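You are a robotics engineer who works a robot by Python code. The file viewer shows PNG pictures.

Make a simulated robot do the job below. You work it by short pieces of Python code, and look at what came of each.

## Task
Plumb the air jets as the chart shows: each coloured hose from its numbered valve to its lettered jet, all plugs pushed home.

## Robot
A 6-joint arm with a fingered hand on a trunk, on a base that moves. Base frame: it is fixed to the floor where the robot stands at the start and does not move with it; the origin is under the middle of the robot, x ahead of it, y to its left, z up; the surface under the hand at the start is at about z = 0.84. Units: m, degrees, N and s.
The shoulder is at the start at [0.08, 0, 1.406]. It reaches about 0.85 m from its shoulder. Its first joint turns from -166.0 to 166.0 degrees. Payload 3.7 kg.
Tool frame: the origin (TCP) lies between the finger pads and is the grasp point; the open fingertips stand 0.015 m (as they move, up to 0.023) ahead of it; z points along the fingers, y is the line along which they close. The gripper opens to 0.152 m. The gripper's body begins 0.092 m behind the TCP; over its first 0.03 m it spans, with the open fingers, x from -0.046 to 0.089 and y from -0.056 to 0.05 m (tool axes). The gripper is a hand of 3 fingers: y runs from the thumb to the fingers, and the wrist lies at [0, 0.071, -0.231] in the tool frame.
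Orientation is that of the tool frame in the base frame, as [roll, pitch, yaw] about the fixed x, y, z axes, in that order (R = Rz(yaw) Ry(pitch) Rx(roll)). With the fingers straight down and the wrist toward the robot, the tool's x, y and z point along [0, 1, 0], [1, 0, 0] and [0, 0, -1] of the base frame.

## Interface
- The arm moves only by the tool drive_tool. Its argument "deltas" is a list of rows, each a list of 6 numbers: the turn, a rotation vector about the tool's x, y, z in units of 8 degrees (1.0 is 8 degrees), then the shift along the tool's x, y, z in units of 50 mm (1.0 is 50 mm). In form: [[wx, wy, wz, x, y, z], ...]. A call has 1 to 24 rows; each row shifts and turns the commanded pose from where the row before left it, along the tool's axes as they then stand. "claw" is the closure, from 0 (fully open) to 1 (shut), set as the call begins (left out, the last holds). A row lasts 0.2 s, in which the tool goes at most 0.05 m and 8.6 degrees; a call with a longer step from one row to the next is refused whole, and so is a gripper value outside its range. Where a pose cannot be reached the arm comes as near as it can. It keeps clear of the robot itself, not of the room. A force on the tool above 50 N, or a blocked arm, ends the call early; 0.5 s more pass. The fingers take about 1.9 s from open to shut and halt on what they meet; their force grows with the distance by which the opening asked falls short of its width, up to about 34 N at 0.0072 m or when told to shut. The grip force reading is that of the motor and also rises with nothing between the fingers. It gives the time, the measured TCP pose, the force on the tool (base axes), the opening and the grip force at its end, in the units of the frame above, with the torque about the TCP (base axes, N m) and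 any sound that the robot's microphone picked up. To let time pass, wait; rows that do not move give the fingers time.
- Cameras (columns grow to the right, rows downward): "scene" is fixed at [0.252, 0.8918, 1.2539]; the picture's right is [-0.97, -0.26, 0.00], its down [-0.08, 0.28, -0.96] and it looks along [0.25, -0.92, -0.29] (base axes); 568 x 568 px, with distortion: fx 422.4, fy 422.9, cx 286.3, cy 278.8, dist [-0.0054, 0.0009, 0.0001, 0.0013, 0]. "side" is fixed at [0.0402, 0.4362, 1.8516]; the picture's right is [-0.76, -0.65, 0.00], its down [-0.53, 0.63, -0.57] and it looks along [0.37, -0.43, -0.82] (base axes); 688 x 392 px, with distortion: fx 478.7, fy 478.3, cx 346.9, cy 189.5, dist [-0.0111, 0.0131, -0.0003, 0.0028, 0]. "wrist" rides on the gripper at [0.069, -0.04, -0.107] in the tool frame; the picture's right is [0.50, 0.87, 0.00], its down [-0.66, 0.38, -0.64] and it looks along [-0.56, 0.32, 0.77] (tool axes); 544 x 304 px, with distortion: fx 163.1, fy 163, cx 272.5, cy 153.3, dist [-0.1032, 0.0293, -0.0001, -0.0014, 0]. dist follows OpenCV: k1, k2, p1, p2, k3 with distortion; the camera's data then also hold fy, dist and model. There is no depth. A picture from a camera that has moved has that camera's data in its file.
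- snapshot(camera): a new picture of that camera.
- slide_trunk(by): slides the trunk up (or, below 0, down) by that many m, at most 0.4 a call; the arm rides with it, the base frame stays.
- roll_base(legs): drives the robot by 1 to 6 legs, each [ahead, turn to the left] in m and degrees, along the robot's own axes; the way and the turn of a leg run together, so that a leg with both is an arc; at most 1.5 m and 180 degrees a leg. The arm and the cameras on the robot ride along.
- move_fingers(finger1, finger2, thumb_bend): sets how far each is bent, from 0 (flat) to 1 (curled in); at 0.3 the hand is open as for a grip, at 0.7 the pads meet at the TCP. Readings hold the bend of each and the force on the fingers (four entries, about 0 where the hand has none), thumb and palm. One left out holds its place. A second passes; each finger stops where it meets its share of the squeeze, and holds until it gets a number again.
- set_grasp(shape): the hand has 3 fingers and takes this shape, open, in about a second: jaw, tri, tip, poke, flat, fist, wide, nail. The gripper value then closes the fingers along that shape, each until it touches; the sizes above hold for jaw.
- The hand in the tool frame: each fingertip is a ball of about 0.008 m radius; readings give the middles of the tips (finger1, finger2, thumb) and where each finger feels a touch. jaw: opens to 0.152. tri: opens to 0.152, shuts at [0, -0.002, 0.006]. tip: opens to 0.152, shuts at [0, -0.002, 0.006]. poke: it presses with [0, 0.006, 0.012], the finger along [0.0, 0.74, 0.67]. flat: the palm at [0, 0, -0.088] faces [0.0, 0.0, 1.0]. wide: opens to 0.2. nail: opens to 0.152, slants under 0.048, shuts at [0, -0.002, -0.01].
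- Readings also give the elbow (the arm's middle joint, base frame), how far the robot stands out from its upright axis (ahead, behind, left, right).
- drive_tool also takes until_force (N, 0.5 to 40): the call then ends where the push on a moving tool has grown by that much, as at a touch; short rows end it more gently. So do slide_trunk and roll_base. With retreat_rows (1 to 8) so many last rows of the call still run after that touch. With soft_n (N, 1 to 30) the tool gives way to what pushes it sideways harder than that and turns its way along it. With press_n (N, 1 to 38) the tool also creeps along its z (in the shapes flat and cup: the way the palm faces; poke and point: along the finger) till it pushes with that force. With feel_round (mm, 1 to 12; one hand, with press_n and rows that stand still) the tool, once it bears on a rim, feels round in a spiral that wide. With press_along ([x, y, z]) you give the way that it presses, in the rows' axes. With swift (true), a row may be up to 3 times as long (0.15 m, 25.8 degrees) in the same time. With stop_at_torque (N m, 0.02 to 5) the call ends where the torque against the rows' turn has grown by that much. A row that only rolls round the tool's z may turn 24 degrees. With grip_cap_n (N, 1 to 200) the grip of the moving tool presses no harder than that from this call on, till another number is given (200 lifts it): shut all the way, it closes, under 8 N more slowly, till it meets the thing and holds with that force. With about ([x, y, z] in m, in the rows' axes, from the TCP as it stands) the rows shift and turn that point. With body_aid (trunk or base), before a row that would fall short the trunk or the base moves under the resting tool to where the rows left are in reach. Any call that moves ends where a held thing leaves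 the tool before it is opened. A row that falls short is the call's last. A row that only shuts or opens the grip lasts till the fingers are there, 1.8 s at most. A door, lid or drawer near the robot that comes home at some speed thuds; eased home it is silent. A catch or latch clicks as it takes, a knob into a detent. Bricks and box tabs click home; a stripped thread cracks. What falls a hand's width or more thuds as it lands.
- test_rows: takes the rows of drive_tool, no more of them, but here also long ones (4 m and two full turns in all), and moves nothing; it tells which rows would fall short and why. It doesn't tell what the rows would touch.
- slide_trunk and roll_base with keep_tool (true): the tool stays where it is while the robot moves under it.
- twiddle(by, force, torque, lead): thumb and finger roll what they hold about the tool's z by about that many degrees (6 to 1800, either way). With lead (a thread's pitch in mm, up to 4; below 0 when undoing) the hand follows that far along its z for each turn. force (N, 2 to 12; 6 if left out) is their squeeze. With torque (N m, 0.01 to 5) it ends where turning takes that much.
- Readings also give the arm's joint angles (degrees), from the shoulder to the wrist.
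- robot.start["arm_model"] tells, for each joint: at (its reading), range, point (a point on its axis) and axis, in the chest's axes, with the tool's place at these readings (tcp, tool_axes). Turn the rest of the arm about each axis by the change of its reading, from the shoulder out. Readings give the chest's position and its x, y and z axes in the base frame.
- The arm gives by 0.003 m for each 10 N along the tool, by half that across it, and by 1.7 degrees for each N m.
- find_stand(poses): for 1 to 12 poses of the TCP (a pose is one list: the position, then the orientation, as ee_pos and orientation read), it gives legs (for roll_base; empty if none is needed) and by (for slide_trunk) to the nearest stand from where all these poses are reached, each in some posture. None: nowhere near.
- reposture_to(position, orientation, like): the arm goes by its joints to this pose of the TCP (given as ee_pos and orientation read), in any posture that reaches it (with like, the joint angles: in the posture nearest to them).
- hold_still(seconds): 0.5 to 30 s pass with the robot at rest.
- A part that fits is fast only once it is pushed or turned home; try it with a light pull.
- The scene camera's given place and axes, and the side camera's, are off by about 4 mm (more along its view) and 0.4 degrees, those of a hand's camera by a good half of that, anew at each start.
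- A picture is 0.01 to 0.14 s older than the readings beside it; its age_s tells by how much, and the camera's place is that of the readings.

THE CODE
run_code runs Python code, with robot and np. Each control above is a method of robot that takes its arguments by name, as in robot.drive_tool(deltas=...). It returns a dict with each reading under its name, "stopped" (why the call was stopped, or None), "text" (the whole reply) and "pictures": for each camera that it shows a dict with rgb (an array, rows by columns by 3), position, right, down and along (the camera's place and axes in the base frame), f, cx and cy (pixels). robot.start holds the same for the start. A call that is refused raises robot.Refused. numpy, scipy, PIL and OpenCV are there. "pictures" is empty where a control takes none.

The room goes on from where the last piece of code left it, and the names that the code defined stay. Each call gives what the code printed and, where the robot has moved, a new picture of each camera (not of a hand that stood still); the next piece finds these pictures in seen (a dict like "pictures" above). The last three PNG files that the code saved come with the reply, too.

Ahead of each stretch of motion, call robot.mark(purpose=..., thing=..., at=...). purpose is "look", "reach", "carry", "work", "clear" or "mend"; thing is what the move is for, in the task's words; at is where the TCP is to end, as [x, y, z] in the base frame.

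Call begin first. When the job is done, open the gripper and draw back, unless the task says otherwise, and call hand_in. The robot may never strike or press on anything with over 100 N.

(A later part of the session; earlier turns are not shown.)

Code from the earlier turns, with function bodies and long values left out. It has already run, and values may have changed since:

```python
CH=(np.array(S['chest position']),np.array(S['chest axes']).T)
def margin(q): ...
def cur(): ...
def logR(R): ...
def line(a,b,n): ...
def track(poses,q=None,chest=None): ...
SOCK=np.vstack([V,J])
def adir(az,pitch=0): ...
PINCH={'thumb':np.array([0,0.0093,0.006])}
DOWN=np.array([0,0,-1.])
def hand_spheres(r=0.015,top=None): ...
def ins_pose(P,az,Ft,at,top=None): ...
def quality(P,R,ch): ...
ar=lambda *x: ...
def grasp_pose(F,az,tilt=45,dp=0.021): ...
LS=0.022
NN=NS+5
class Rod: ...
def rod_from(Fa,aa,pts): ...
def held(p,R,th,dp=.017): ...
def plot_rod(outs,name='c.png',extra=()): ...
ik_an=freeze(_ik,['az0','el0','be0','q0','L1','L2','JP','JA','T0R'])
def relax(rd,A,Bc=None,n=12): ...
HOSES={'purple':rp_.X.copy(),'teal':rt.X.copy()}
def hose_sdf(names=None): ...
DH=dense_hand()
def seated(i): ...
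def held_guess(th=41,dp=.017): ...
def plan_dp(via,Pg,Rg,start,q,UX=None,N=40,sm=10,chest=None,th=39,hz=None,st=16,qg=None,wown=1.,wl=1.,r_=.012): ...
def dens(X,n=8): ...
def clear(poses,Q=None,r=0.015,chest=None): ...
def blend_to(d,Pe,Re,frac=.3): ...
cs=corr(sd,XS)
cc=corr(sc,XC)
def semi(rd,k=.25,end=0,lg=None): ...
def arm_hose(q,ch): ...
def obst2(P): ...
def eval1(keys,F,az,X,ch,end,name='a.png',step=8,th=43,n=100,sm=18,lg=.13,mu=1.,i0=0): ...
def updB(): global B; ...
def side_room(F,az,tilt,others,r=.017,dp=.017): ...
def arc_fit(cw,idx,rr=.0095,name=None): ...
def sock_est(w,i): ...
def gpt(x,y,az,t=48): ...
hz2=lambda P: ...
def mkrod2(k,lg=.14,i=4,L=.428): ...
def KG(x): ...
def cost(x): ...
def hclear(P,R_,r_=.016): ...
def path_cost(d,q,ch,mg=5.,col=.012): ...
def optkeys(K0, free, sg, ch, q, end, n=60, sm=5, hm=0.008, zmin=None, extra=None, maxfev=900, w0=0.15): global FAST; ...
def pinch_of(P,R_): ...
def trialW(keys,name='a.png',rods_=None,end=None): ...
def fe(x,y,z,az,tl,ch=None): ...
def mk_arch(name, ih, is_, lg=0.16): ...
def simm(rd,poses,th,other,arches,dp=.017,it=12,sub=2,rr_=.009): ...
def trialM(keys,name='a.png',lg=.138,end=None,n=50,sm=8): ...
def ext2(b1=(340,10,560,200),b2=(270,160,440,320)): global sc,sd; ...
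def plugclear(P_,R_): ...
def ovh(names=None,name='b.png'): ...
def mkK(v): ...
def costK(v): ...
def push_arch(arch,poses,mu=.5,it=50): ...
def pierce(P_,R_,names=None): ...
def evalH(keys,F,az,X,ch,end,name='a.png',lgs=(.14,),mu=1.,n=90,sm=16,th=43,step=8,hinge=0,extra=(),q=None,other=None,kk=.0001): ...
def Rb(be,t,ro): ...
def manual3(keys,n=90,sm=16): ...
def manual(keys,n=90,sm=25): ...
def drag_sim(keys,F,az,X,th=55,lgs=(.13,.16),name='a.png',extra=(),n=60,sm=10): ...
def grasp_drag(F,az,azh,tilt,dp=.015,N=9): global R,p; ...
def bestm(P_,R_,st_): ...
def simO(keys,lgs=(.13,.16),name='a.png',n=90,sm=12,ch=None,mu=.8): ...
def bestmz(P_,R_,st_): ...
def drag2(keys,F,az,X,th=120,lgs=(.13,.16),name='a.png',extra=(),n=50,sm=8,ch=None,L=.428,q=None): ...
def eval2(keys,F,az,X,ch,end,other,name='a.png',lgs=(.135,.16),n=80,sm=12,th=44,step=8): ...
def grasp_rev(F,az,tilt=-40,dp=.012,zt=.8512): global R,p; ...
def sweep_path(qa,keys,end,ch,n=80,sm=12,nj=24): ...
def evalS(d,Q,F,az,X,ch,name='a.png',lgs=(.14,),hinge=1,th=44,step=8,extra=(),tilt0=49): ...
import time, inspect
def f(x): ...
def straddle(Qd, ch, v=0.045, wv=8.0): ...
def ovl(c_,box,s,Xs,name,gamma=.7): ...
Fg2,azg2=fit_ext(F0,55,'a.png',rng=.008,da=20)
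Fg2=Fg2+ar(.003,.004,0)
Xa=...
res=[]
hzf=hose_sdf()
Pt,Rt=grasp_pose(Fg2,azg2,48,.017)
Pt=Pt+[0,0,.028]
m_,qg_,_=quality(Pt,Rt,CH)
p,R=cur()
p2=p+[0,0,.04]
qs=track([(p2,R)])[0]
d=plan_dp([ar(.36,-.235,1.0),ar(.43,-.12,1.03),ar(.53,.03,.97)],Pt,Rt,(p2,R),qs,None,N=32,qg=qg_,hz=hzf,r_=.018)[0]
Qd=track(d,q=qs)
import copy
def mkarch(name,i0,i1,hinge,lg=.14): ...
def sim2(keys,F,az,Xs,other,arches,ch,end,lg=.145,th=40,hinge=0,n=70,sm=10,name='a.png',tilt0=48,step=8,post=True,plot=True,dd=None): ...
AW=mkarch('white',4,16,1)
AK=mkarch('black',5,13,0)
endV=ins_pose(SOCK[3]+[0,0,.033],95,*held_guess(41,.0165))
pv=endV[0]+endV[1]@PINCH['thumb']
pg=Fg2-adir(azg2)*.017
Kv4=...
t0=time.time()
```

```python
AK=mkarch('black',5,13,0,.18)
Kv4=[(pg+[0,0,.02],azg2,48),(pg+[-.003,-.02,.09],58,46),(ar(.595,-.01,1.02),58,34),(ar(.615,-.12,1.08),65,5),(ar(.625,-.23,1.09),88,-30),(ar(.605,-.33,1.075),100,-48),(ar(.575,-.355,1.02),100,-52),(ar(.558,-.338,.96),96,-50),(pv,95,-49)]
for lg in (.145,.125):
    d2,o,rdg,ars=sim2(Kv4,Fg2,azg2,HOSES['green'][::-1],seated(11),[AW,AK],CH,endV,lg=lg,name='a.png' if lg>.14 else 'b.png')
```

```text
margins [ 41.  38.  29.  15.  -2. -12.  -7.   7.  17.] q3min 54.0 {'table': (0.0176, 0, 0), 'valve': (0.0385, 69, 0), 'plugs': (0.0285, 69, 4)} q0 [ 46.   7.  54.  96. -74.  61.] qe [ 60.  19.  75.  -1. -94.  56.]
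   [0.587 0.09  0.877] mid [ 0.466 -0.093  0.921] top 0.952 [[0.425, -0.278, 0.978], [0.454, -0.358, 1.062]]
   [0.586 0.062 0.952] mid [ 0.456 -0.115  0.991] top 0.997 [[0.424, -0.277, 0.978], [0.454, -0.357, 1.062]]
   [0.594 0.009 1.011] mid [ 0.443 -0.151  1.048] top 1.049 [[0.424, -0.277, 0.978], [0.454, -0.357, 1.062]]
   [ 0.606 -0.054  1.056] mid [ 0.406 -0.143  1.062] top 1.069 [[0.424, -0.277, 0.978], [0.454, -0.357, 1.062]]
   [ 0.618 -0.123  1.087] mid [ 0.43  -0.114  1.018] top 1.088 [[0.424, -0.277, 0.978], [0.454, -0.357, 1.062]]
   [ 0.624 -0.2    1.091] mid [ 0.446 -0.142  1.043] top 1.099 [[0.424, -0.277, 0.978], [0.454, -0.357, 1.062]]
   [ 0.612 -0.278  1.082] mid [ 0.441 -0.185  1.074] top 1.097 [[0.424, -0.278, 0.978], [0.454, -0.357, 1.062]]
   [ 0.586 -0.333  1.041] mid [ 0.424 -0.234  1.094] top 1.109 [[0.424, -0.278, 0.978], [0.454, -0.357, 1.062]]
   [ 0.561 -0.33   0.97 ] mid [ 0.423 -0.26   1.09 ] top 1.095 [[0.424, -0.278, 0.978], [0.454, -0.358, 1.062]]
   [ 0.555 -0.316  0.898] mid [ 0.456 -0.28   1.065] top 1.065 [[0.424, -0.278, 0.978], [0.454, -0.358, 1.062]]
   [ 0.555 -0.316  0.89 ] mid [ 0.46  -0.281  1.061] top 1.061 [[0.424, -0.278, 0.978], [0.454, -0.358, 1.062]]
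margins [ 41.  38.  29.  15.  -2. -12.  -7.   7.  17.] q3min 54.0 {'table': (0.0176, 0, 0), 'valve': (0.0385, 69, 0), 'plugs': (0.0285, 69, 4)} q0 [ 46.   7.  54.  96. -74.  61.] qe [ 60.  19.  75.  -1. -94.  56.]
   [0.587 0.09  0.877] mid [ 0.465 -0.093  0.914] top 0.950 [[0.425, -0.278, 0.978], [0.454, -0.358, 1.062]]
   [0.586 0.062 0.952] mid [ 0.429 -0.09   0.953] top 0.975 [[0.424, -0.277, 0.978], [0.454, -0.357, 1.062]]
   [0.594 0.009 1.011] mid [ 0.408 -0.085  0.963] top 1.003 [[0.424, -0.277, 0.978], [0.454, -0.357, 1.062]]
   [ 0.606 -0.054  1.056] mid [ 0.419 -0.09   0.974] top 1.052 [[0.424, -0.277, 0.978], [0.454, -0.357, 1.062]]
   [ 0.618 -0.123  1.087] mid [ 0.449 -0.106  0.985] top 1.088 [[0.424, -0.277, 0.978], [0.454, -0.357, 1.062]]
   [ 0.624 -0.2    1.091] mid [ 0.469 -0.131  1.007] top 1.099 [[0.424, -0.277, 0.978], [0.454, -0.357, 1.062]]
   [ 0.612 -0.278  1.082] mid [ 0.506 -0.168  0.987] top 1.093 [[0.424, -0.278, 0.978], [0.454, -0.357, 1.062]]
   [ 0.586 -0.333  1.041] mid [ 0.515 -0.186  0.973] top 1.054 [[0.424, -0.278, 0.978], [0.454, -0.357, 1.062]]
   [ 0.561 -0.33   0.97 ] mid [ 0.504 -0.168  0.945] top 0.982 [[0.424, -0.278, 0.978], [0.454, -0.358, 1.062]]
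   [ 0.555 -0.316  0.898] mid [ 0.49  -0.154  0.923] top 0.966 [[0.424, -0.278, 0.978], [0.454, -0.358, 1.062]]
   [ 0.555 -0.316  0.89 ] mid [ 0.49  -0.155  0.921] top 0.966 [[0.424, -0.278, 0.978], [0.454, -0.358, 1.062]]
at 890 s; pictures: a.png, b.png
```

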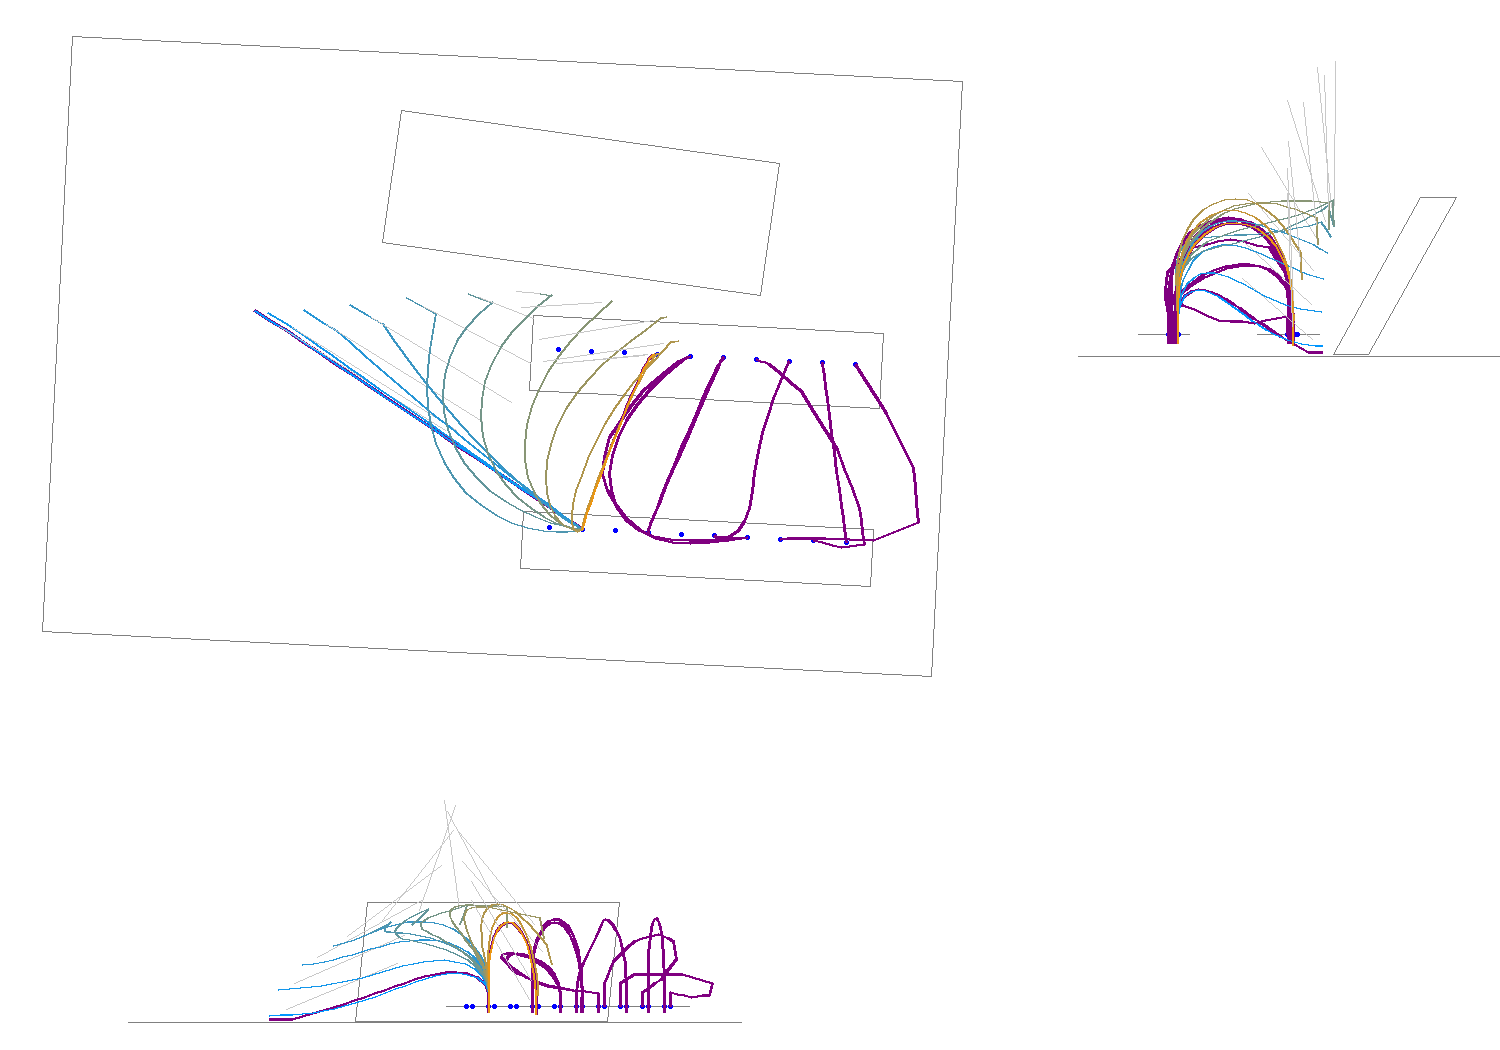

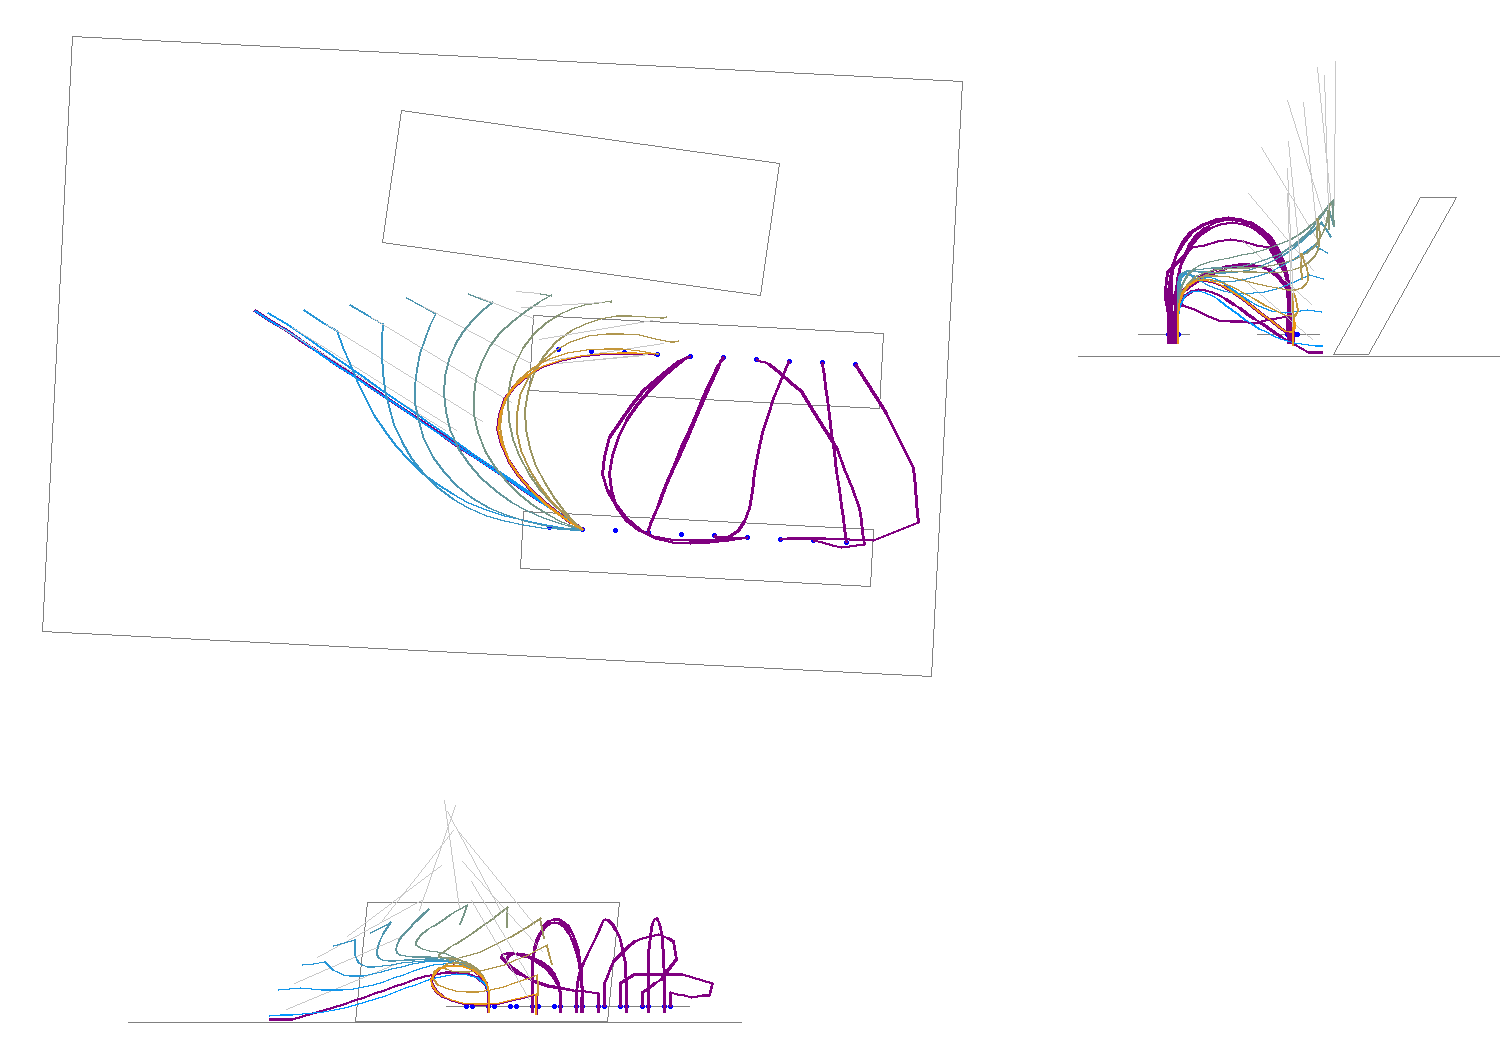

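```python
print(DH[0].shape, np.round(np.c_[DH[0],DH[1]][::3],3))
Klow=[(pg+[0,0,.02],azg2,48),(pg+[-.003,-.02,.08],60,44),(ar(.585,-.02,.975),62,22),(ar(.59,-.13,.995),62,-6),(ar(.588,-.22,.99),70,-28),(ar(.575,-.29,.975),84,-42),(ar(.559,-.326,.948),93,-48),(pv,95,-49)]
d2,o,rdg,ars=sim2(Klow,Fg2,azg2,HOSES['green'][::-1],seated(11),[AW,AK],CH,endV,lg=.145,plot=False)
for x in o[::5]:
    print(np.round(x[0],3),np.round(((x[2][2:7]-x[0])@x[1])*1000).astype(int).tolist())
```

```text
(45, 3) [[ 0.01   0.006  0.007  0.008]
 [ 0.023  0.013 -0.003  0.009]
 [ 0.036  0.021 -0.024  0.01 ]
 [ 0.04   0.023 -0.051  0.011]
 [-0.01   0.006  0.007  0.008]
 [-0.023  0.013 -0.003  0.009]
 [-0.036  0.021 -0.024  0.01 ]
 [-0.04   0.023 -0.051  0.011]
 [ 0.     0.031 -0.04   0.008]
 [ 0.     0.012 -0.021  0.01 ]
 [-0.    -0.01  -0.029  0.01 ]
 [-0.    -0.027 -0.05   0.011]
 [ 0.     0.    -0.125  0.045]
 [ 0.     0.026 -0.177  0.034]
 [ 0.     0.056 -0.213  0.043]]
margins [41. 38. 31. 21. 13.  7.  6.  9. 17.] q3min 54.0 {'table': (0.0176, 0, 0), 'valve': (0.0385, 69, 0), 'plugs': (0.0285, 69, 4)} q0 [ 46.   7.  54.  96. -74.  61.] qe [ 60.  19.  75.  -1. -94.  56.]
   [0.587 0.09  0.877] mid [ 0.466 -0.093  0.921] top 0.952 [[0.425, -0.278, 0.978], [0.454, -0.358, 1.062]]
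   [0.585 0.069 0.931] mid [ 0.459 -0.11   0.977] top 0.987 [[0.424, -0.277, 0.978], [0.454, -0.357, 1.062]]
   [0.586 0.023 0.963] mid [ 0.449 -0.14   1.03 ] top 1.030 [[0.424, -0.277, 0.978], [0.454, -0.357, 1.062]]
   [ 0.588 -0.029  0.986] mid [ 0.416 -0.144  1.056] top 1.056 [[0.424, -0.277, 0.978], [0.454, -0.357, 1.062]]
   [ 0.592 -0.085  0.996] mid [ 0.391 -0.12   1.04 ] top 1.040 [[0.424, -0.277, 0.978], [0.454, -0.357, 1.062]]
   [ 0.593 -0.142  1.   ] mid [ 0.409 -0.116  1.033] top 1.035 [[0.424, -0.277, 0.978], [0.454, -0.357, 1.062]]
   [ 0.591 -0.2    0.994] mid [ 0.418 -0.132  1.041] top 1.042 [[0.424, -0.278, 0.978], [0.454, -0.357, 1.062]]
   [ 0.581 -0.257  0.981] mid [ 0.442 -0.145  1.037] top 1.037 [[0.424, -0.278, 0.978], [0.454, -0.357, 1.062]]
   [ 0.563 -0.305  0.953] mid [ 0.453 -0.168  1.038] top 1.038 [[0.424, -0.278, 0.978], [0.454, -0.358, 1.062]]
   [ 0.555 -0.316  0.898] mid [ 0.462 -0.175  1.011] top 1.021 [[0.424, -0.278, 0.978], [0.454, -0.358, 1.062]]
   [ 0.555 -0.316  0.89 ] mid [ 0.468 -0.172  1.001] top 1.014 [[0.424, -0.278, 0.978], [0.454, -0.358, 1.062]]
[0.587 0.09  0.867] [[0, 15, -2], [-1, 28, -19], [-1, 40, -37], [-2, 52, -55], [-3, 62, -74]]
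[0.587 0.083 0.898] [[0, 15, -2], [-1, 28, -19], [-3, 40, -37], [-4, 52, -54], [-5, 63, -73]]
[0.585 0.069 0.931] [[0, 15, -2], [-2, 28, -19], [-4, 40, -36], [-6, 52, -54], [-8, 63, -72]]
[0.586 0.042 0.953] [[0, 15, -2], [-4, 27, -19], [-7, 38, -37], [-11, 49, -55], [-15, 60, -73]]
[0.586 0.011 0.97 ] [[0, 15, -2], [-5, 26, -19], [-10, 37, -37], [-15, 48, -55], [-20, 60, -72]]
[ 0.588 -0.022  0.984] [[0, 15, -2], [-10, 25, -18], [-21, 35, -33], [-30, 46, -49], [-40, 57, -64]]
[ 0.59  -0.057  0.992] [[0, 15, -2], [-19, 23, -9], [-38, 30, -16], [-56, 38, -24], [-73, 47, -32]]
[ 0.592 -0.092  0.997] [[0, 15, -2], [-20, 16, -10], [-41, 18, -16], [-61, 21, -22], [-81, 27, -27]]
[ 0.594 -0.128  1.   ] [[0, 15, -2], [-18, 9, -11], [-38, 5, -19], [-58, 4, -26], [-78, 6, -32]]
[ 0.593 -0.164  0.998] [[0, 15, -2], [-18, 5, -7], [-36, -5, -13], [-56, -12, -17], [-76, -16, -22]]
[ 0.591 -0.2    0.994] [[0, 15, -2], [-17, 7, -11], [-34, -1, -21], [-52, -8, -30], [-71, -13, -39]]
[ 0.586 -0.236  0.986] [[0, 15, -2], [-13, 4, -15], [-26, -6, -28], [-40, -15, -41], [-56, -23, -53]]
[ 0.577 -0.271  0.976] [[0, 15, -2], [-9, 4, -17], [-18, -7, -33], [-27, -18, -49], [-39, -27, -65]]
[ 0.566 -0.3    0.958] [[0, 15, -2], [-8, 6, -20], [-14, -3, -38], [-20, -11, -57], [-27, -18, -75]]
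[ 0.556 -0.315  0.93 ] [[0, 15, -2], [-6, 5, -19], [-10, -6, -38], [-14, -15, -57], [-17, -23, -76]]
[ 0.555 -0.316  0.89 ] [[0, 15, -2], [-8, 6, -20], [-14, -3, -38], [-18, -12, -57], [-23, -20, -76]]
at 890 s; pictures: none, as the robot has not moved
```

```python
from scipy.spatial import cKDTree
uu=np.arange(2.25,NN-3.1,.25); WS=np.zeros((len(uu),NN)); WS[np.arange(len(uu)),uu.astype(int)]=1-(uu%1); WS[np.arange(len(uu)),np.minimum(uu.astype(int)+1,NN-1)]+=uu%1
def step2(s,A,Bc,near,it=14,visc=.02,kc2=150.,mu2=.3):
    # near(P)->(gap, normal): hand and other hoses, felt along the segments
    X=s.X.copy(); X0=s.X.copy(); fix=np.zeros(NN,bool)
    for c,idx in ((A,[0,1,2]),(Bc,[-1,-2,-3])):
        if c is not None: X[idx]=np.array([c[0]+c[1]*(.015-LS*j) for j in range(3)]); fix[idx]=True
    fr=np.repeat(~fix,3); I3=np.eye(3); ii=np.arange(NN-1); aa=np.arange(NN)
    for k in range(it):
        g=(s.B@X.ravel()).reshape(-1,3); H=s.B.copy().reshape(NN,3,NN,3); g[:,2]+=s.w
        e=X[1:]-X[:-1]; n=np.linalg.norm(e,axis=1); t=e/n[:,None]; T=s.ks*(n-s.l); f=T[:,None]*t; g[1:]+=f; g[:-1]-=f
        tt=t[:,:,None]*t[:,None,:]; K=s.ks*tt+(np.maximum(T,0)/n)[:,None,None]*(I3-tt)
        H[ii,:,ii,:]+=K; H[ii+1,:,ii+1,:]+=K; H[ii,:,ii+1,:]-=K; H[ii+1,:,ii,:]-=K
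        fl=np.where((np.abs(X[:,0]-.345)<.035)&(X[:,1]<-.19)|(np.abs(X[:,0]-.55)<.045)&(X[:,1]<-.2),.8753,.84); pen=np.maximum(0,s.r-(X[:,2]-fl)); N=s.kc*pen; N[fix]=0
        s.N=.7*s.N+.3*np.minimum(N,1.); g[:,2]-=N; nn=np.diag([0,0,1.]); dx=X-X0; dt=dx*[1,1,0]; kf=s.mu*s.N/np.maximum(np.linalg.norm(dt,axis=1),2e-4); g+=kf[:,None]*dt+visc*dx
        H[aa,:,aa,:]+=(s.kc*(pen>0))[:,None,None]*nn+kf[:,None,None]*(I3-nn)+(visc+.05)*I3
        gap,nr=near(WS@X); m=gap<.003; H=H.reshape(3*NN,-1)
        if m.any():
            J=(WS[m][:,:,None]*nr[m][:,None,:]).reshape(m.sum(),-1); g=g-(J.T@(kc2*(.003-gap[m]))).reshape(-1,3); H=H+kc2*J.T@J
        d=-np.linalg.solve(H[np.ix_(fr,fr)],g.ravel()[fr]); mx=np.abs(d).max(); d*=min(1,.0025/max(mx,1e-9)); X[~fix]+=d.reshape(-1,3)
        if mx<2e-5 and k>3: break
    s.X=X; return s
def hand_dense(r=.0115):
    hp,hr=hand_spheres(r); P=[];Rr=[]
    for k in (0,1,2,4,5,6,8,9,10):
        n=int(np.linalg.norm(hp[k+1]-hp[k])/.004)+2; P.append(np.linspace(hp[k],hp[k+1],n)); Rr.append(np.linspace(hr[k],hr[k+1],n))
    P+=[hp[12:],np.linspace(hp[12],hp[13],8),np.linspace(hp[12],hp[15],5)]; Rr+=[hr[12:],np.full(8,.007),np.full(5,.035)]
    return np.vstack(P),np.concatenate(Rr)-.0008
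HD=hand_dense(); HDo=hand_dense(.018)
def mknear(C_,rr):
    def near(P):
        D=P[:,None]-C_; n=np.linalg.norm(D,axis=2); j=(n-rr).argmin(1); a=np.arange(len(P)); return n[a,j]-rr[j],D[a,j]/np.maximum(n[a,j],1e-6)[:,None]
    return near
def simm2(rd,poses,th,other,arches,dp=.017,it=10,static=None,hd=None,maxstep=.004):
    out=[]; hd=hd or HD; prev=poses[0]
    for i,pz in enumerate(poses):
        n=max(1,int(np.ceil(max(np.linalg.norm(pz[0]-prev[0]),np.linalg.norm(logR(prev[1].T@pz[1]))*.08)/maxstep)))
        for p_,R_ in line(prev,pz,n):
            C_=hd[0]@R_.T+p_; allr=([[rd,held(p_,R_,th,dp),other]] if rd is not None else [])+arches
            for j,(r_,A,Bc) in enumerate(allr):
                O=[dens(x[0].X[1:-1],6) for k,x in enumerate(allr) if k!=j]+([static] if static is not None else [])
                O=np.vstack(O) if O else np.zeros((0,3)); Cc=np.vstack([C_,O]); rr=np.r_[hd[1],np.full(len(O),.004)]
                keep=cKDTree(r_.X).query(Cc)[0]-rr<.03
                step2(r_,A,Bc,mknear(Cc[keep],rr[keep]) if keep.any() else (lambda P:(np.ones(len(P)),np.zeros((len(P),3)))),it=it)
        prev=pz; out.append((p_,R_,None if rd is None else rd.X.copy(),[a[0].X.copy() for a in arches]))
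    return out
def sim2(keys,F,az,Xs,other,arches,ch,end,lg=.145,th=40,hinge=0,n=70,sm=10,name='a.png',tilt0=48,step=8,post=True,plot=True,dd=None,static=None):
    d=dd or blend_to(manual(keys,n=n,sm=sm),*end,.12); qe=quality(*d[-1],ch)[1]; Qr=track(d[::-1],q=qe,chest=ch)[::-1]
    print('margins',np.round([margin(x) for x in Qr[::step]]),'q3min',np.round(np.nanmin(Qr[:,2])),clear(d,Qr,.016,ch),'q0',np.round(Qr[0]),'qe',np.round(Qr[-1]))
    rd=Rod(Xs.copy(),lg,.15,.9,.428); semi(rd,.0001,hinge); ar_=copy.deepcopy(arches)
    P0,R0=grasp_pose(F,az,tilt0,.017); pre=[(P0,R0)]+line((P0,R0),d[0],2)
    fin=[(d[-1][0]-[0,0,.033*k/4],d[-1][1]) for k in range(1,5)] if post else []
    o=simm2(rd,pre+d+fin+[(fin or d)[-1]]*6,th,other,ar_,static=static)
    for x in o[len(pre)::step]+[o[-1]]:
        X_=x[2]; print('  ',np.round(x[0],3),'mid',np.round(X_[12],3),'top %.3f'%X_[:,2].max(),'n4',np.round((X_[4]-x[0])@x[1]*1000).astype(int),[np.round(a[12],3).tolist() for a in x[3]])
    if plot: plot_rod(o[::7]+[o[-1]],name,extra=[v for k,v in HOSES.items()]+o[-1][3]+[o[-1][2]])
    return d,o,rd,ar_
t0=time.time()
for lg in (.145,.12):
    d2,o,rdg,ars=sim2(Klow,Fg2,azg2,HOSES['green'][::-1],seated(11),[AW,AK],CH,endV,lg=lg,name='a.png' if lg>.14 else 'b.png')
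print(time.time()-t0)
```

```text
margins [41. 38. 31. 21. 13.  7.  6.  9. 17.] q3min 54.0 {'table': (0.0176, 0, 0), 'valve': (0.0385, 69, 0), 'plugs': (0.0285, 69, 4)} q0 [ 46.   7.  54.  96. -74.  61.] qe [ 60.  19.  75.  -1. -94.  56.]
   [0.587 0.09  0.877] mid [ 0.464 -0.092  0.92 ] top 0.952 n4 [ -2  41 -37] [[0.422, -0.282, 0.985], [0.453, -0.361, 1.062]]
   [0.585 0.069 0.931] mid [ 0.458 -0.109  0.977] top 0.986 n4 [ -5  40 -36] [[0.423, -0.287, 0.997], [0.453, -0.362, 1.062]]
   [0.586 0.023 0.963] mid [ 0.447 -0.137  1.03 ] top 1.030 n4 [-10  37 -37] [[0.423, -0.287, 0.995], [0.453, -0.361, 1.062]]
   [ 0.588 -0.029  0.986] mid [ 0.419 -0.148  1.057] top 1.058 n4 [-23  35 -32] [[0.423, -0.287, 0.995], [0.453, -0.361, 1.062]]
   [ 0.592 -0.085  0.996] mid [ 0.407 -0.161  1.071] top 1.074 n4 [-30  32 -28] [[0.423, -0.287, 0.994], [0.454, -0.36, 1.062]]
   [ 0.593 -0.142  1.   ] mid [ 0.409 -0.186  1.084] top 1.090 n4 [-29  32 -29] [[0.423, -0.287, 0.996], [0.453, -0.362, 1.062]]
   [ 0.591 -0.2    0.994] mid [ 0.413 -0.207  1.09 ] top 1.097 n4 [-27  31 -31] [[0.422, -0.287, 0.995], [0.453, -0.361, 1.062]]
   [ 0.581 -0.257  0.981] mid [ 0.421 -0.221  1.09 ] top 1.096 n4 [-22  29 -36] [[0.422, -0.282, 0.985], [0.453, -0.361, 1.062]]
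   [ 0.563 -0.305  0.953] mid [ 0.43  -0.253  1.087] top 1.090 n4 [-13  35 -38] [[0.423, -0.287, 0.994], [0.453, -0.361, 1.062]]
   [ 0.555 -0.316  0.898] mid [ 0.455 -0.281  1.066] top 1.066 n4 [ -4  41 -36] [[0.422, -0.281, 0.984], [0.453, -0.361, 1.062]]
   [ 0.555 -0.316  0.89 ] mid [ 0.46  -0.282  1.061] top 1.061 n4 [ -2  41 -36] [[0.422, -0.282, 0.985], [0.453, -0.361, 1.062]]
margins [41. 38. 31. 21. 13.  7.  6.  9. 17.] q3min 54.0 {'table': (0.0176, 0, 0), 'valve': (0.0385, 69, 0), 'plugs': (0.0285, 69, 4)} q0 [ 46.   7.  54.  96. -74.  61.] qe [ 60.  19.  75.  -1. -94.  56.]
   [0.587 0.09  0.877] mid [ 0.465 -0.094  0.91 ] top 0.949 n4 [ -1  42 -35] [[0.422, -0.282, 0.985], [0.453, -0.361, 1.062]]
   [0.585 0.069 0.931] mid [ 0.45  -0.101  0.927] top 0.965 n4 [ -8  54 -18] [[0.423, -0.287, 0.997], [0.453, -0.362, 1.062]]
   [0.586 0.023 0.963] mid [ 0.404 -0.081  0.932] top 0.965 n4 [-28  48   3] [[0.423, -0.287, 0.995], [0.453, -0.361, 1.062]]
   [ 0.588 -0.029  0.986] mid [ 0.397 -0.081  0.935] top 0.983 n4 [-32  34  19] [[0.423, -0.287, 0.995], [0.453, -0.361, 1.062]]
   [ 0.592 -0.085  0.996] mid [ 0.407 -0.088  0.93 ] top 0.997 n4 [-30  19  29] [[0.423, -0.287, 0.994], [0.454, -0.36, 1.062]]
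   [ 0.593 -0.142  1.   ] mid [ 0.44  -0.106  0.911] top 1.004 n4 [-17   4  36] [[0.423, -0.287, 0.996], [0.453, -0.362, 1.062]]
   [ 0.591 -0.2    0.994] mid [ 0.45  -0.104  0.952] top 1.002 n4 [-21 -22   1] [[0.422, -0.287, 0.995], [0.453, -0.361, 1.062]]
   [ 0.581 -0.257  0.981] mid [ 0.475 -0.13   0.93 ] top 0.992 n4 [ -8 -26   2] [[0.422, -0.282, 0.985], [0.453, -0.361, 1.062]]
   [ 0.563 -0.305  0.953] mid [ 0.492 -0.153  0.92 ] top 0.965 n4 [  4 -27  -5] [[0.423, -0.287, 0.994], [0.453, -0.361, 1.062]]
   [ 0.555 -0.316  0.898] mid [ 0.49  -0.154  0.914] top 0.962 n4 [  5 -25 -14] [[0.422, -0.281, 0.984], [0.453, -0.361, 1.062]]
   [ 0.555 -0.316  0.89 ] mid [ 0.49  -0.154  0.918] top 0.964 n4 [  5 -24 -17] [[0.422, -0.282, 0.985], [0.453, -0.361, 1.062]]
3.604792833328247
at 890 s; pictures: a.png, b.png
```

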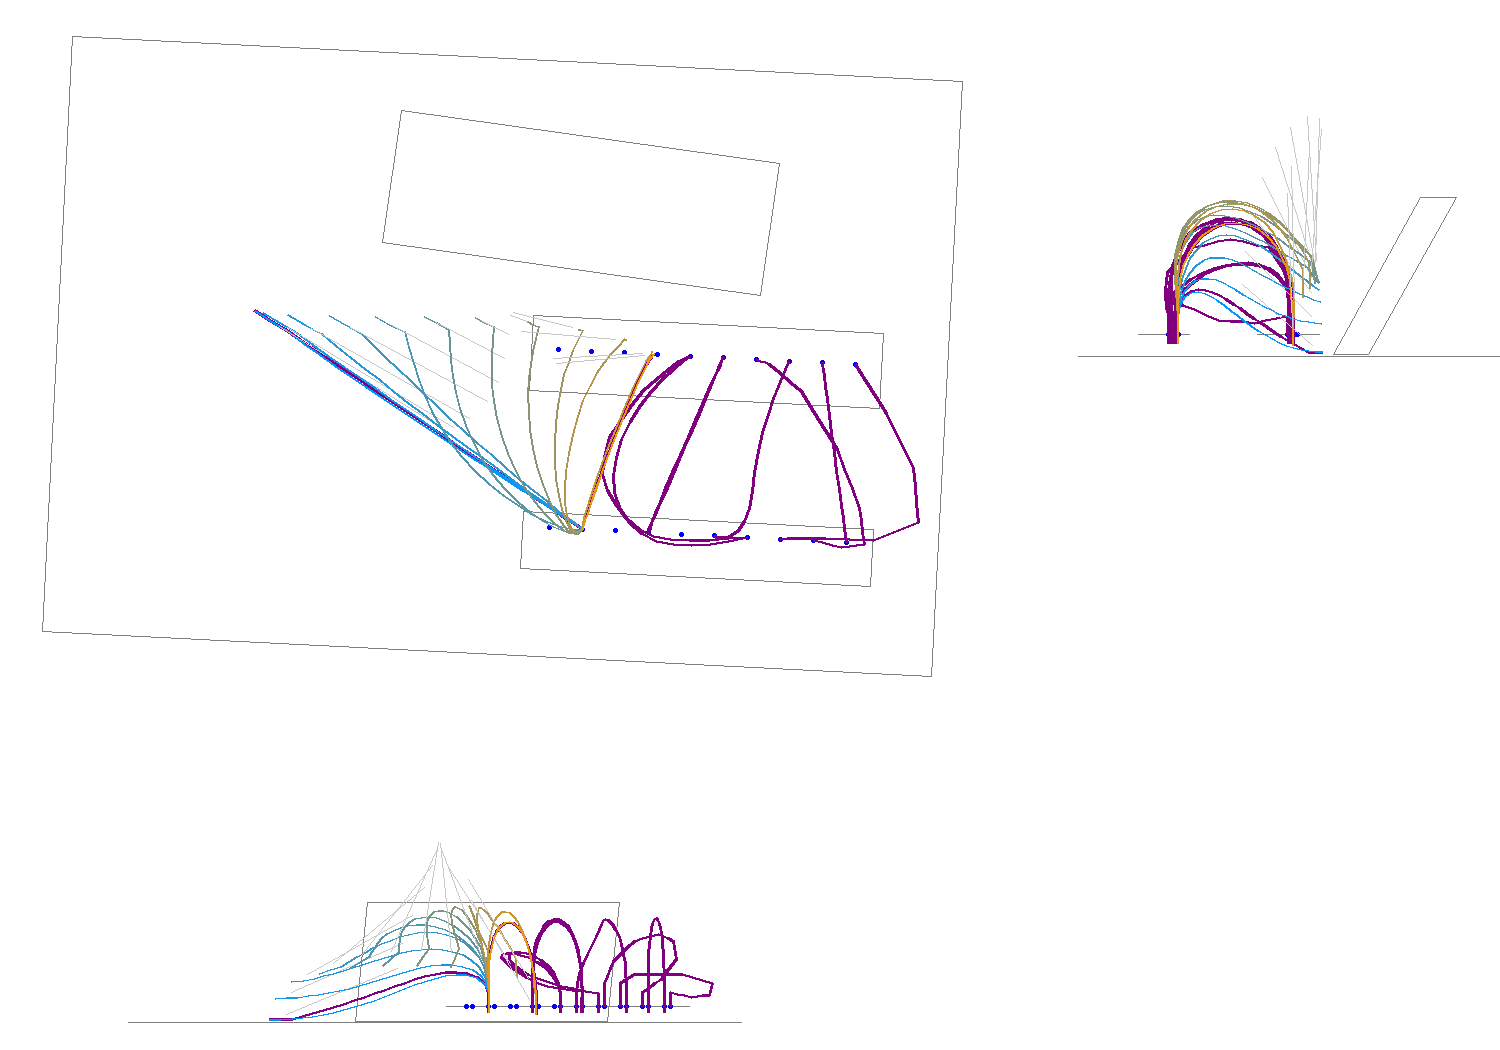

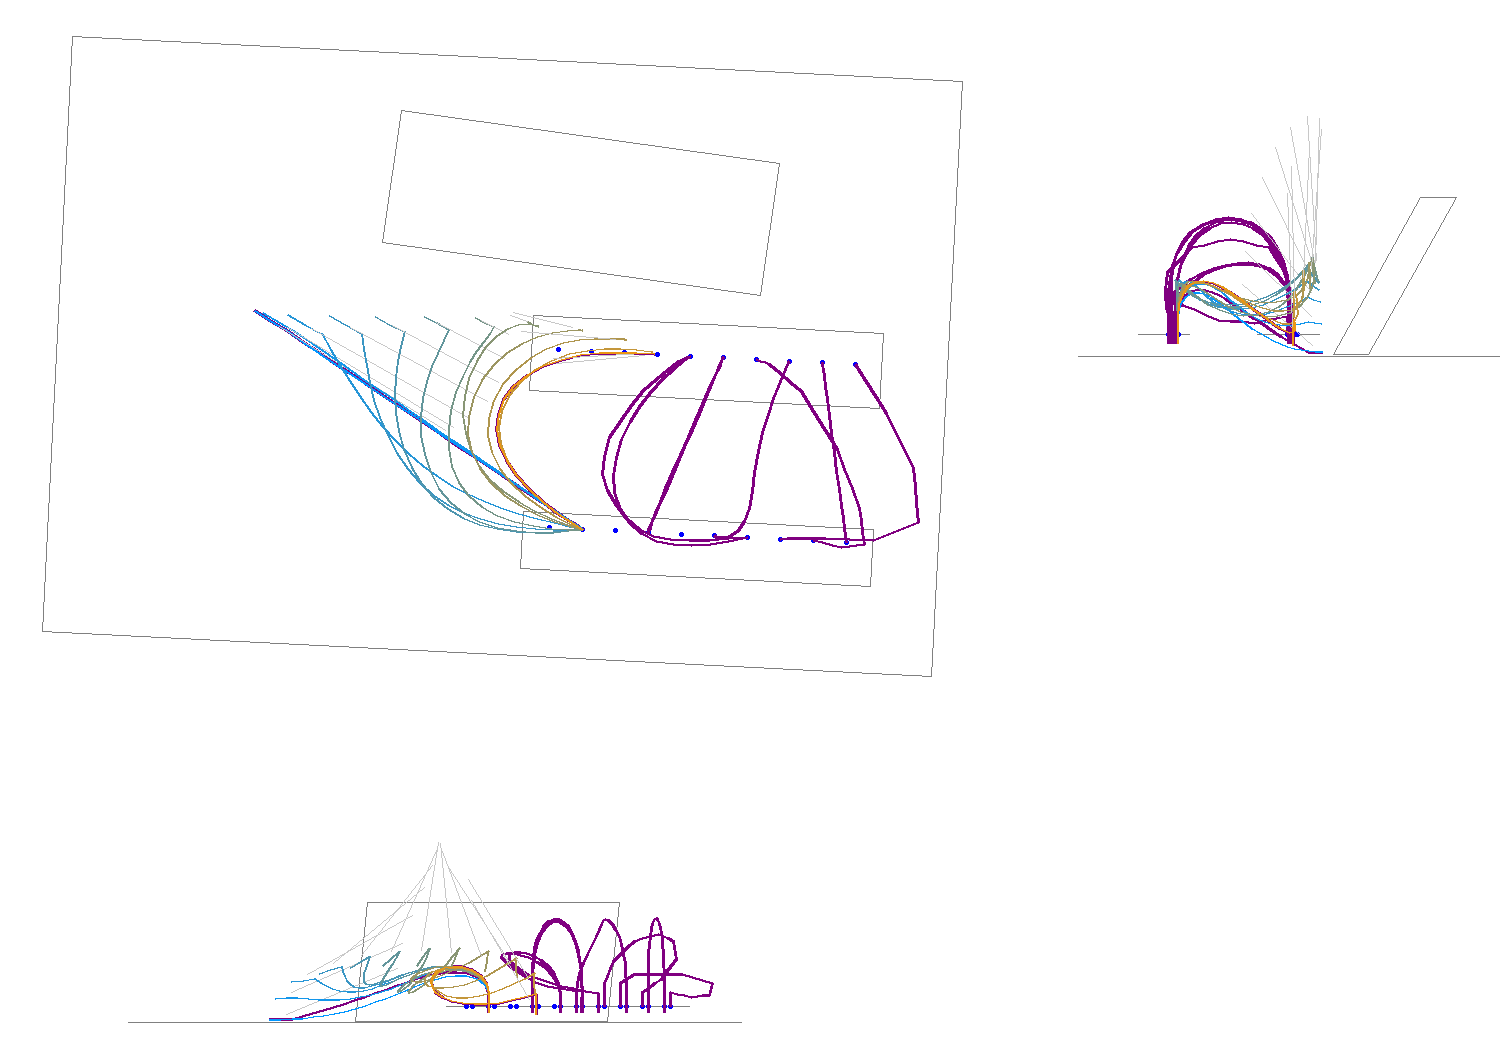

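```python
V={}
V['a']=[(pg+[0,0,.012],azg2,48),(pg+[.0,-.03,.028],62,36),(ar(.595,-.01,.895),66,14),(ar(.6,-.09,.925),70,-10),(ar(.597,-.17,.96),76,-28),(ar(.585,-.25,.972),86,-40),(ar(.567,-.315,.962),94,-47),(ar(.558,-.329,.94),95,-49),(pv,95,-49)]
V['b']=[(pg+[0,0,.012],azg2,48),(pg+[.005,-.03,.028],66,32),(ar(.605,-.01,.895),76,5),(ar(.61,-.09,.925),82,-18),(ar(.605,-.17,.96),88,-32),(ar(.59,-.25,.975),94,-42),(ar(.569,-.315,.965),97,-48),(ar(.558,-.329,.94),95,-49),(pv,95,-49)]
for k in V:
    for lg in (.115,.13):
        print(k,lg); d2,o,rdg,ars=sim2(V[k],Fg2,azg2,HOSES['green'][::-1],seated(11),[AW,AK],CH,endV,lg=lg,name='%s.png'%k,step=12,plot=lg<.12)
```

```text
a 0.115
margins [41. 35. 23. 14. 10. 16.] q3min 50.0 {'table': (0.0096, 0, 0), 'valve': (0.0385, 69, 0), 'plugs': (0.0285, 69, 4)} q0 [ 46.   9.  50.  97. -74.  58.] qe [ 60.  19.  75.  -1. -94.  56.]
   [0.587 0.09  0.869] mid [ 0.465 -0.094  0.901] top 0.945 n4 [ -1  43 -35] [[0.422, -0.283, 0.987], [0.453, -0.361, 1.062]]
   [0.594 0.018 0.898] mid [ 0.411 -0.087  0.901] top 0.956 n4 [-29  46   4] [[0.423, -0.287, 0.996], [0.454, -0.361, 1.062]]
   [ 0.601 -0.057  0.923] mid [ 0.407 -0.091  0.898] top 0.955 n4 [-33  23  24] [[0.422, -0.287, 0.995], [0.453, -0.36, 1.062]]
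   [ 0.601 -0.131  0.951] mid [ 0.44  -0.115  0.881] top 0.958 n4 [-16   2  36] [[0.423, -0.287, 0.995], [0.453, -0.361, 1.062]]
   [ 0.591 -0.209  0.969] mid [ 0.458 -0.113  0.916] top 0.979 n4 [-12 -25   5] [[0.423, -0.287, 0.996], [0.453, -0.362, 1.062]]
   [ 0.571 -0.288  0.963] mid [ 0.489 -0.151  0.907] top 0.976 n4 [  2 -27   0] [[0.422, -0.286, 0.993], [0.453, -0.361, 1.062]]
   [ 0.555 -0.316  0.898] mid [ 0.491 -0.154  0.911] top 0.960 n4 [  6 -25 -14] [[0.422, -0.283, 0.988], [0.453, -0.361, 1.062]]
   [ 0.555 -0.316  0.89 ] mid [ 0.49  -0.153  0.915] top 0.962 n4 [  6 -24 -17] [[0.422, -0.281, 0.983], [0.453, -0.361, 1.062]]
a 0.13
margins [41. 35. 23. 14. 10. 16.] q3min 50.0 {'table': (0.0096, 0, 0), 'valve': (0.0385, 69, 0), 'plugs': (0.0285, 69, 4)} q0 [ 46.   9.  50.  97. -74.  58.] qe [ 60.  19.  75.  -1. -94.  56.]
   [0.587 0.09  0.869] mid [ 0.465 -0.092  0.911] top 0.948 n4 [ -2  41 -36] [[0.422, -0.283, 0.987], [0.453, -0.361, 1.062]]
   [0.594 0.018 0.898] mid [ 0.416 -0.091  0.963] top 0.983 n4 [-31  39 -19] [[0.423, -0.287, 0.996], [0.454, -0.361, 1.062]]
   [ 0.601 -0.057  0.923] mid [ 0.398 -0.091  0.948] top 0.976 n4 [-40  27   9] [[0.422, -0.287, 0.995], [0.453, -0.36, 1.062]]
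   [ 0.601 -0.131  0.951] mid [ 0.418 -0.104  0.919] top 0.966 n4 [-29   6  28] [[0.423, -0.287, 0.995], [0.453, -0.361, 1.062]]
   [ 0.591 -0.209  0.969] mid [ 0.441 -0.108  0.966] top 0.980 n4 [-21 -21  -9] [[0.423, -0.287, 0.996], [0.453, -0.362, 1.062]]
   [ 0.571 -0.288  0.963] mid [ 0.479 -0.138  0.962] top 0.979 n4 [  1 -24 -19] [[0.422, -0.286, 0.993], [0.453, -0.361, 1.062]]
   [ 0.555 -0.316  0.898] mid [ 0.492 -0.155  0.94 ] top 0.973 n4 [  7 -22 -21] [[0.422, -0.283, 0.988], [0.453, -0.361, 1.062]]
   [ 0.555 -0.316  0.89 ] mid [ 0.492 -0.156  0.936] top 0.972 n4 [  7 -22 -21] [[0.422, -0.281, 0.983], [0.453, -0.361, 1.062]]
b 0.115
margins [41. 32. 20. 12. 10. 16.] q3min 50.0 {'table': (0.0096, 0, 0), 'valve': (0.0385, 69, 0), 'plugs': (0.0285, 69, 4)} q0 [ 46.   9.  50.  97. -74.  58.] qe [ 60.  19.  75.  -1. -94.  56.]
   [0.587 0.09  0.869] mid [ 0.465 -0.094  0.901] top 0.945 n4 [ -1  43 -35] [[0.422, -0.283, 0.987], [0.453, -0.361, 1.062]]
   [0.601 0.026 0.895] mid [ 0.424 -0.09   0.902] top 0.956 n4 [-30  45   6] [[0.423, -0.287, 0.996], [0.454, -0.361, 1.062]]
   [ 0.61 -0.05  0.92] mid [ 0.42  -0.096  0.894] top 0.955 n4 [-32  19  26] [[0.422, -0.287, 0.995], [0.453, -0.36, 1.062]]
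   [ 0.608 -0.128  0.949] mid [ 0.458 -0.12   0.877] top 0.958 n4 [-10  -7  33] [[0.423, -0.287, 0.995], [0.453, -0.361, 1.062]]
   [ 0.596 -0.208  0.97 ] mid [ 0.461 -0.116  0.914] top 0.981 n4 [ -9 -26   4] [[0.423, -0.287, 0.996], [0.453, -0.362, 1.062]]
   [ 0.573 -0.289  0.966] mid [ 0.491 -0.152  0.909] top 0.978 n4 [  4 -27  -1] [[0.422, -0.286, 0.993], [0.453, -0.361, 1.062]]
   [ 0.555 -0.316  0.898] mid [ 0.491 -0.154  0.911] top 0.960 n4 [  6 -25 -14] [[0.422, -0.283, 0.988], [0.453, -0.361, 1.062]]
   [ 0.555 -0.316  0.89 ] mid [ 0.49  -0.153  0.915] top 0.962 n4 [  6 -24 -17] [[0.422, -0.281, 0.983], [0.453, -0.361, 1.062]]
b 0.13
margins [41. 32. 20. 12. 10. 16.] q3min 50.0 {'table': (0.0096, 0, 0), 'valve': (0.0385, 69, 0), 'plugs': (0.0285, 69, 4)} q0 [ 46.   9.  50.  97. -74.  58.] qe [ 60.  19.  75.  -1. -94.  56.]
   [0.587 0.09  0.869] mid [ 0.465 -0.092  0.911] top 0.948 n4 [ -2  41 -36] [[0.422, -0.283, 0.987], [0.453, -0.361, 1.062]]
   [0.601 0.026 0.895] mid [ 0.432 -0.098  0.965] top 0.984 n4 [-31  40 -19] [[0.423, -0.287, 0.996], [0.454, -0.361, 1.062]]
   [ 0.61 -0.05  0.92] mid [ 0.409 -0.095  0.946] top 0.976 n4 [-40  24  11] [[0.422, -0.287, 0.995], [0.453, -0.36, 1.062]]
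   [ 0.608 -0.128  0.949] mid [ 0.426 -0.109  0.915] top 0.964 n4 [-30   4  27] [[0.423, -0.287, 0.995], [0.453, -0.361, 1.062]]
   [ 0.596 -0.208  0.97 ] mid [ 0.444 -0.109  0.967] top 0.981 n4 [-16 -23 -13] [[0.423, -0.287, 0.996], [0.453, -0.362, 1.062]]
   [ 0.573 -0.289  0.966] mid [ 0.48  -0.139  0.963] top 0.979 n4 [  4 -23 -20] [[0.422, -0.286, 0.993], [0.453, -0.361, 1.062]]
   [ 0.555 -0.316  0.898] mid [ 0.492 -0.155  0.94 ] top 0.973 n4 [  7 -22 -21] [[0.422, -0.283, 0.988], [0.453, -0.361, 1.062]]
   [ 0.555 -0.316  0.89 ] mid [ 0.492 -0.156  0.936] top 0.972 n4 [  7 -22 -21] [[0.422, -0.281, 0.983], [0.453, -0.361, 1.062]]
at 890 s; pictures: a.png, b.png
```

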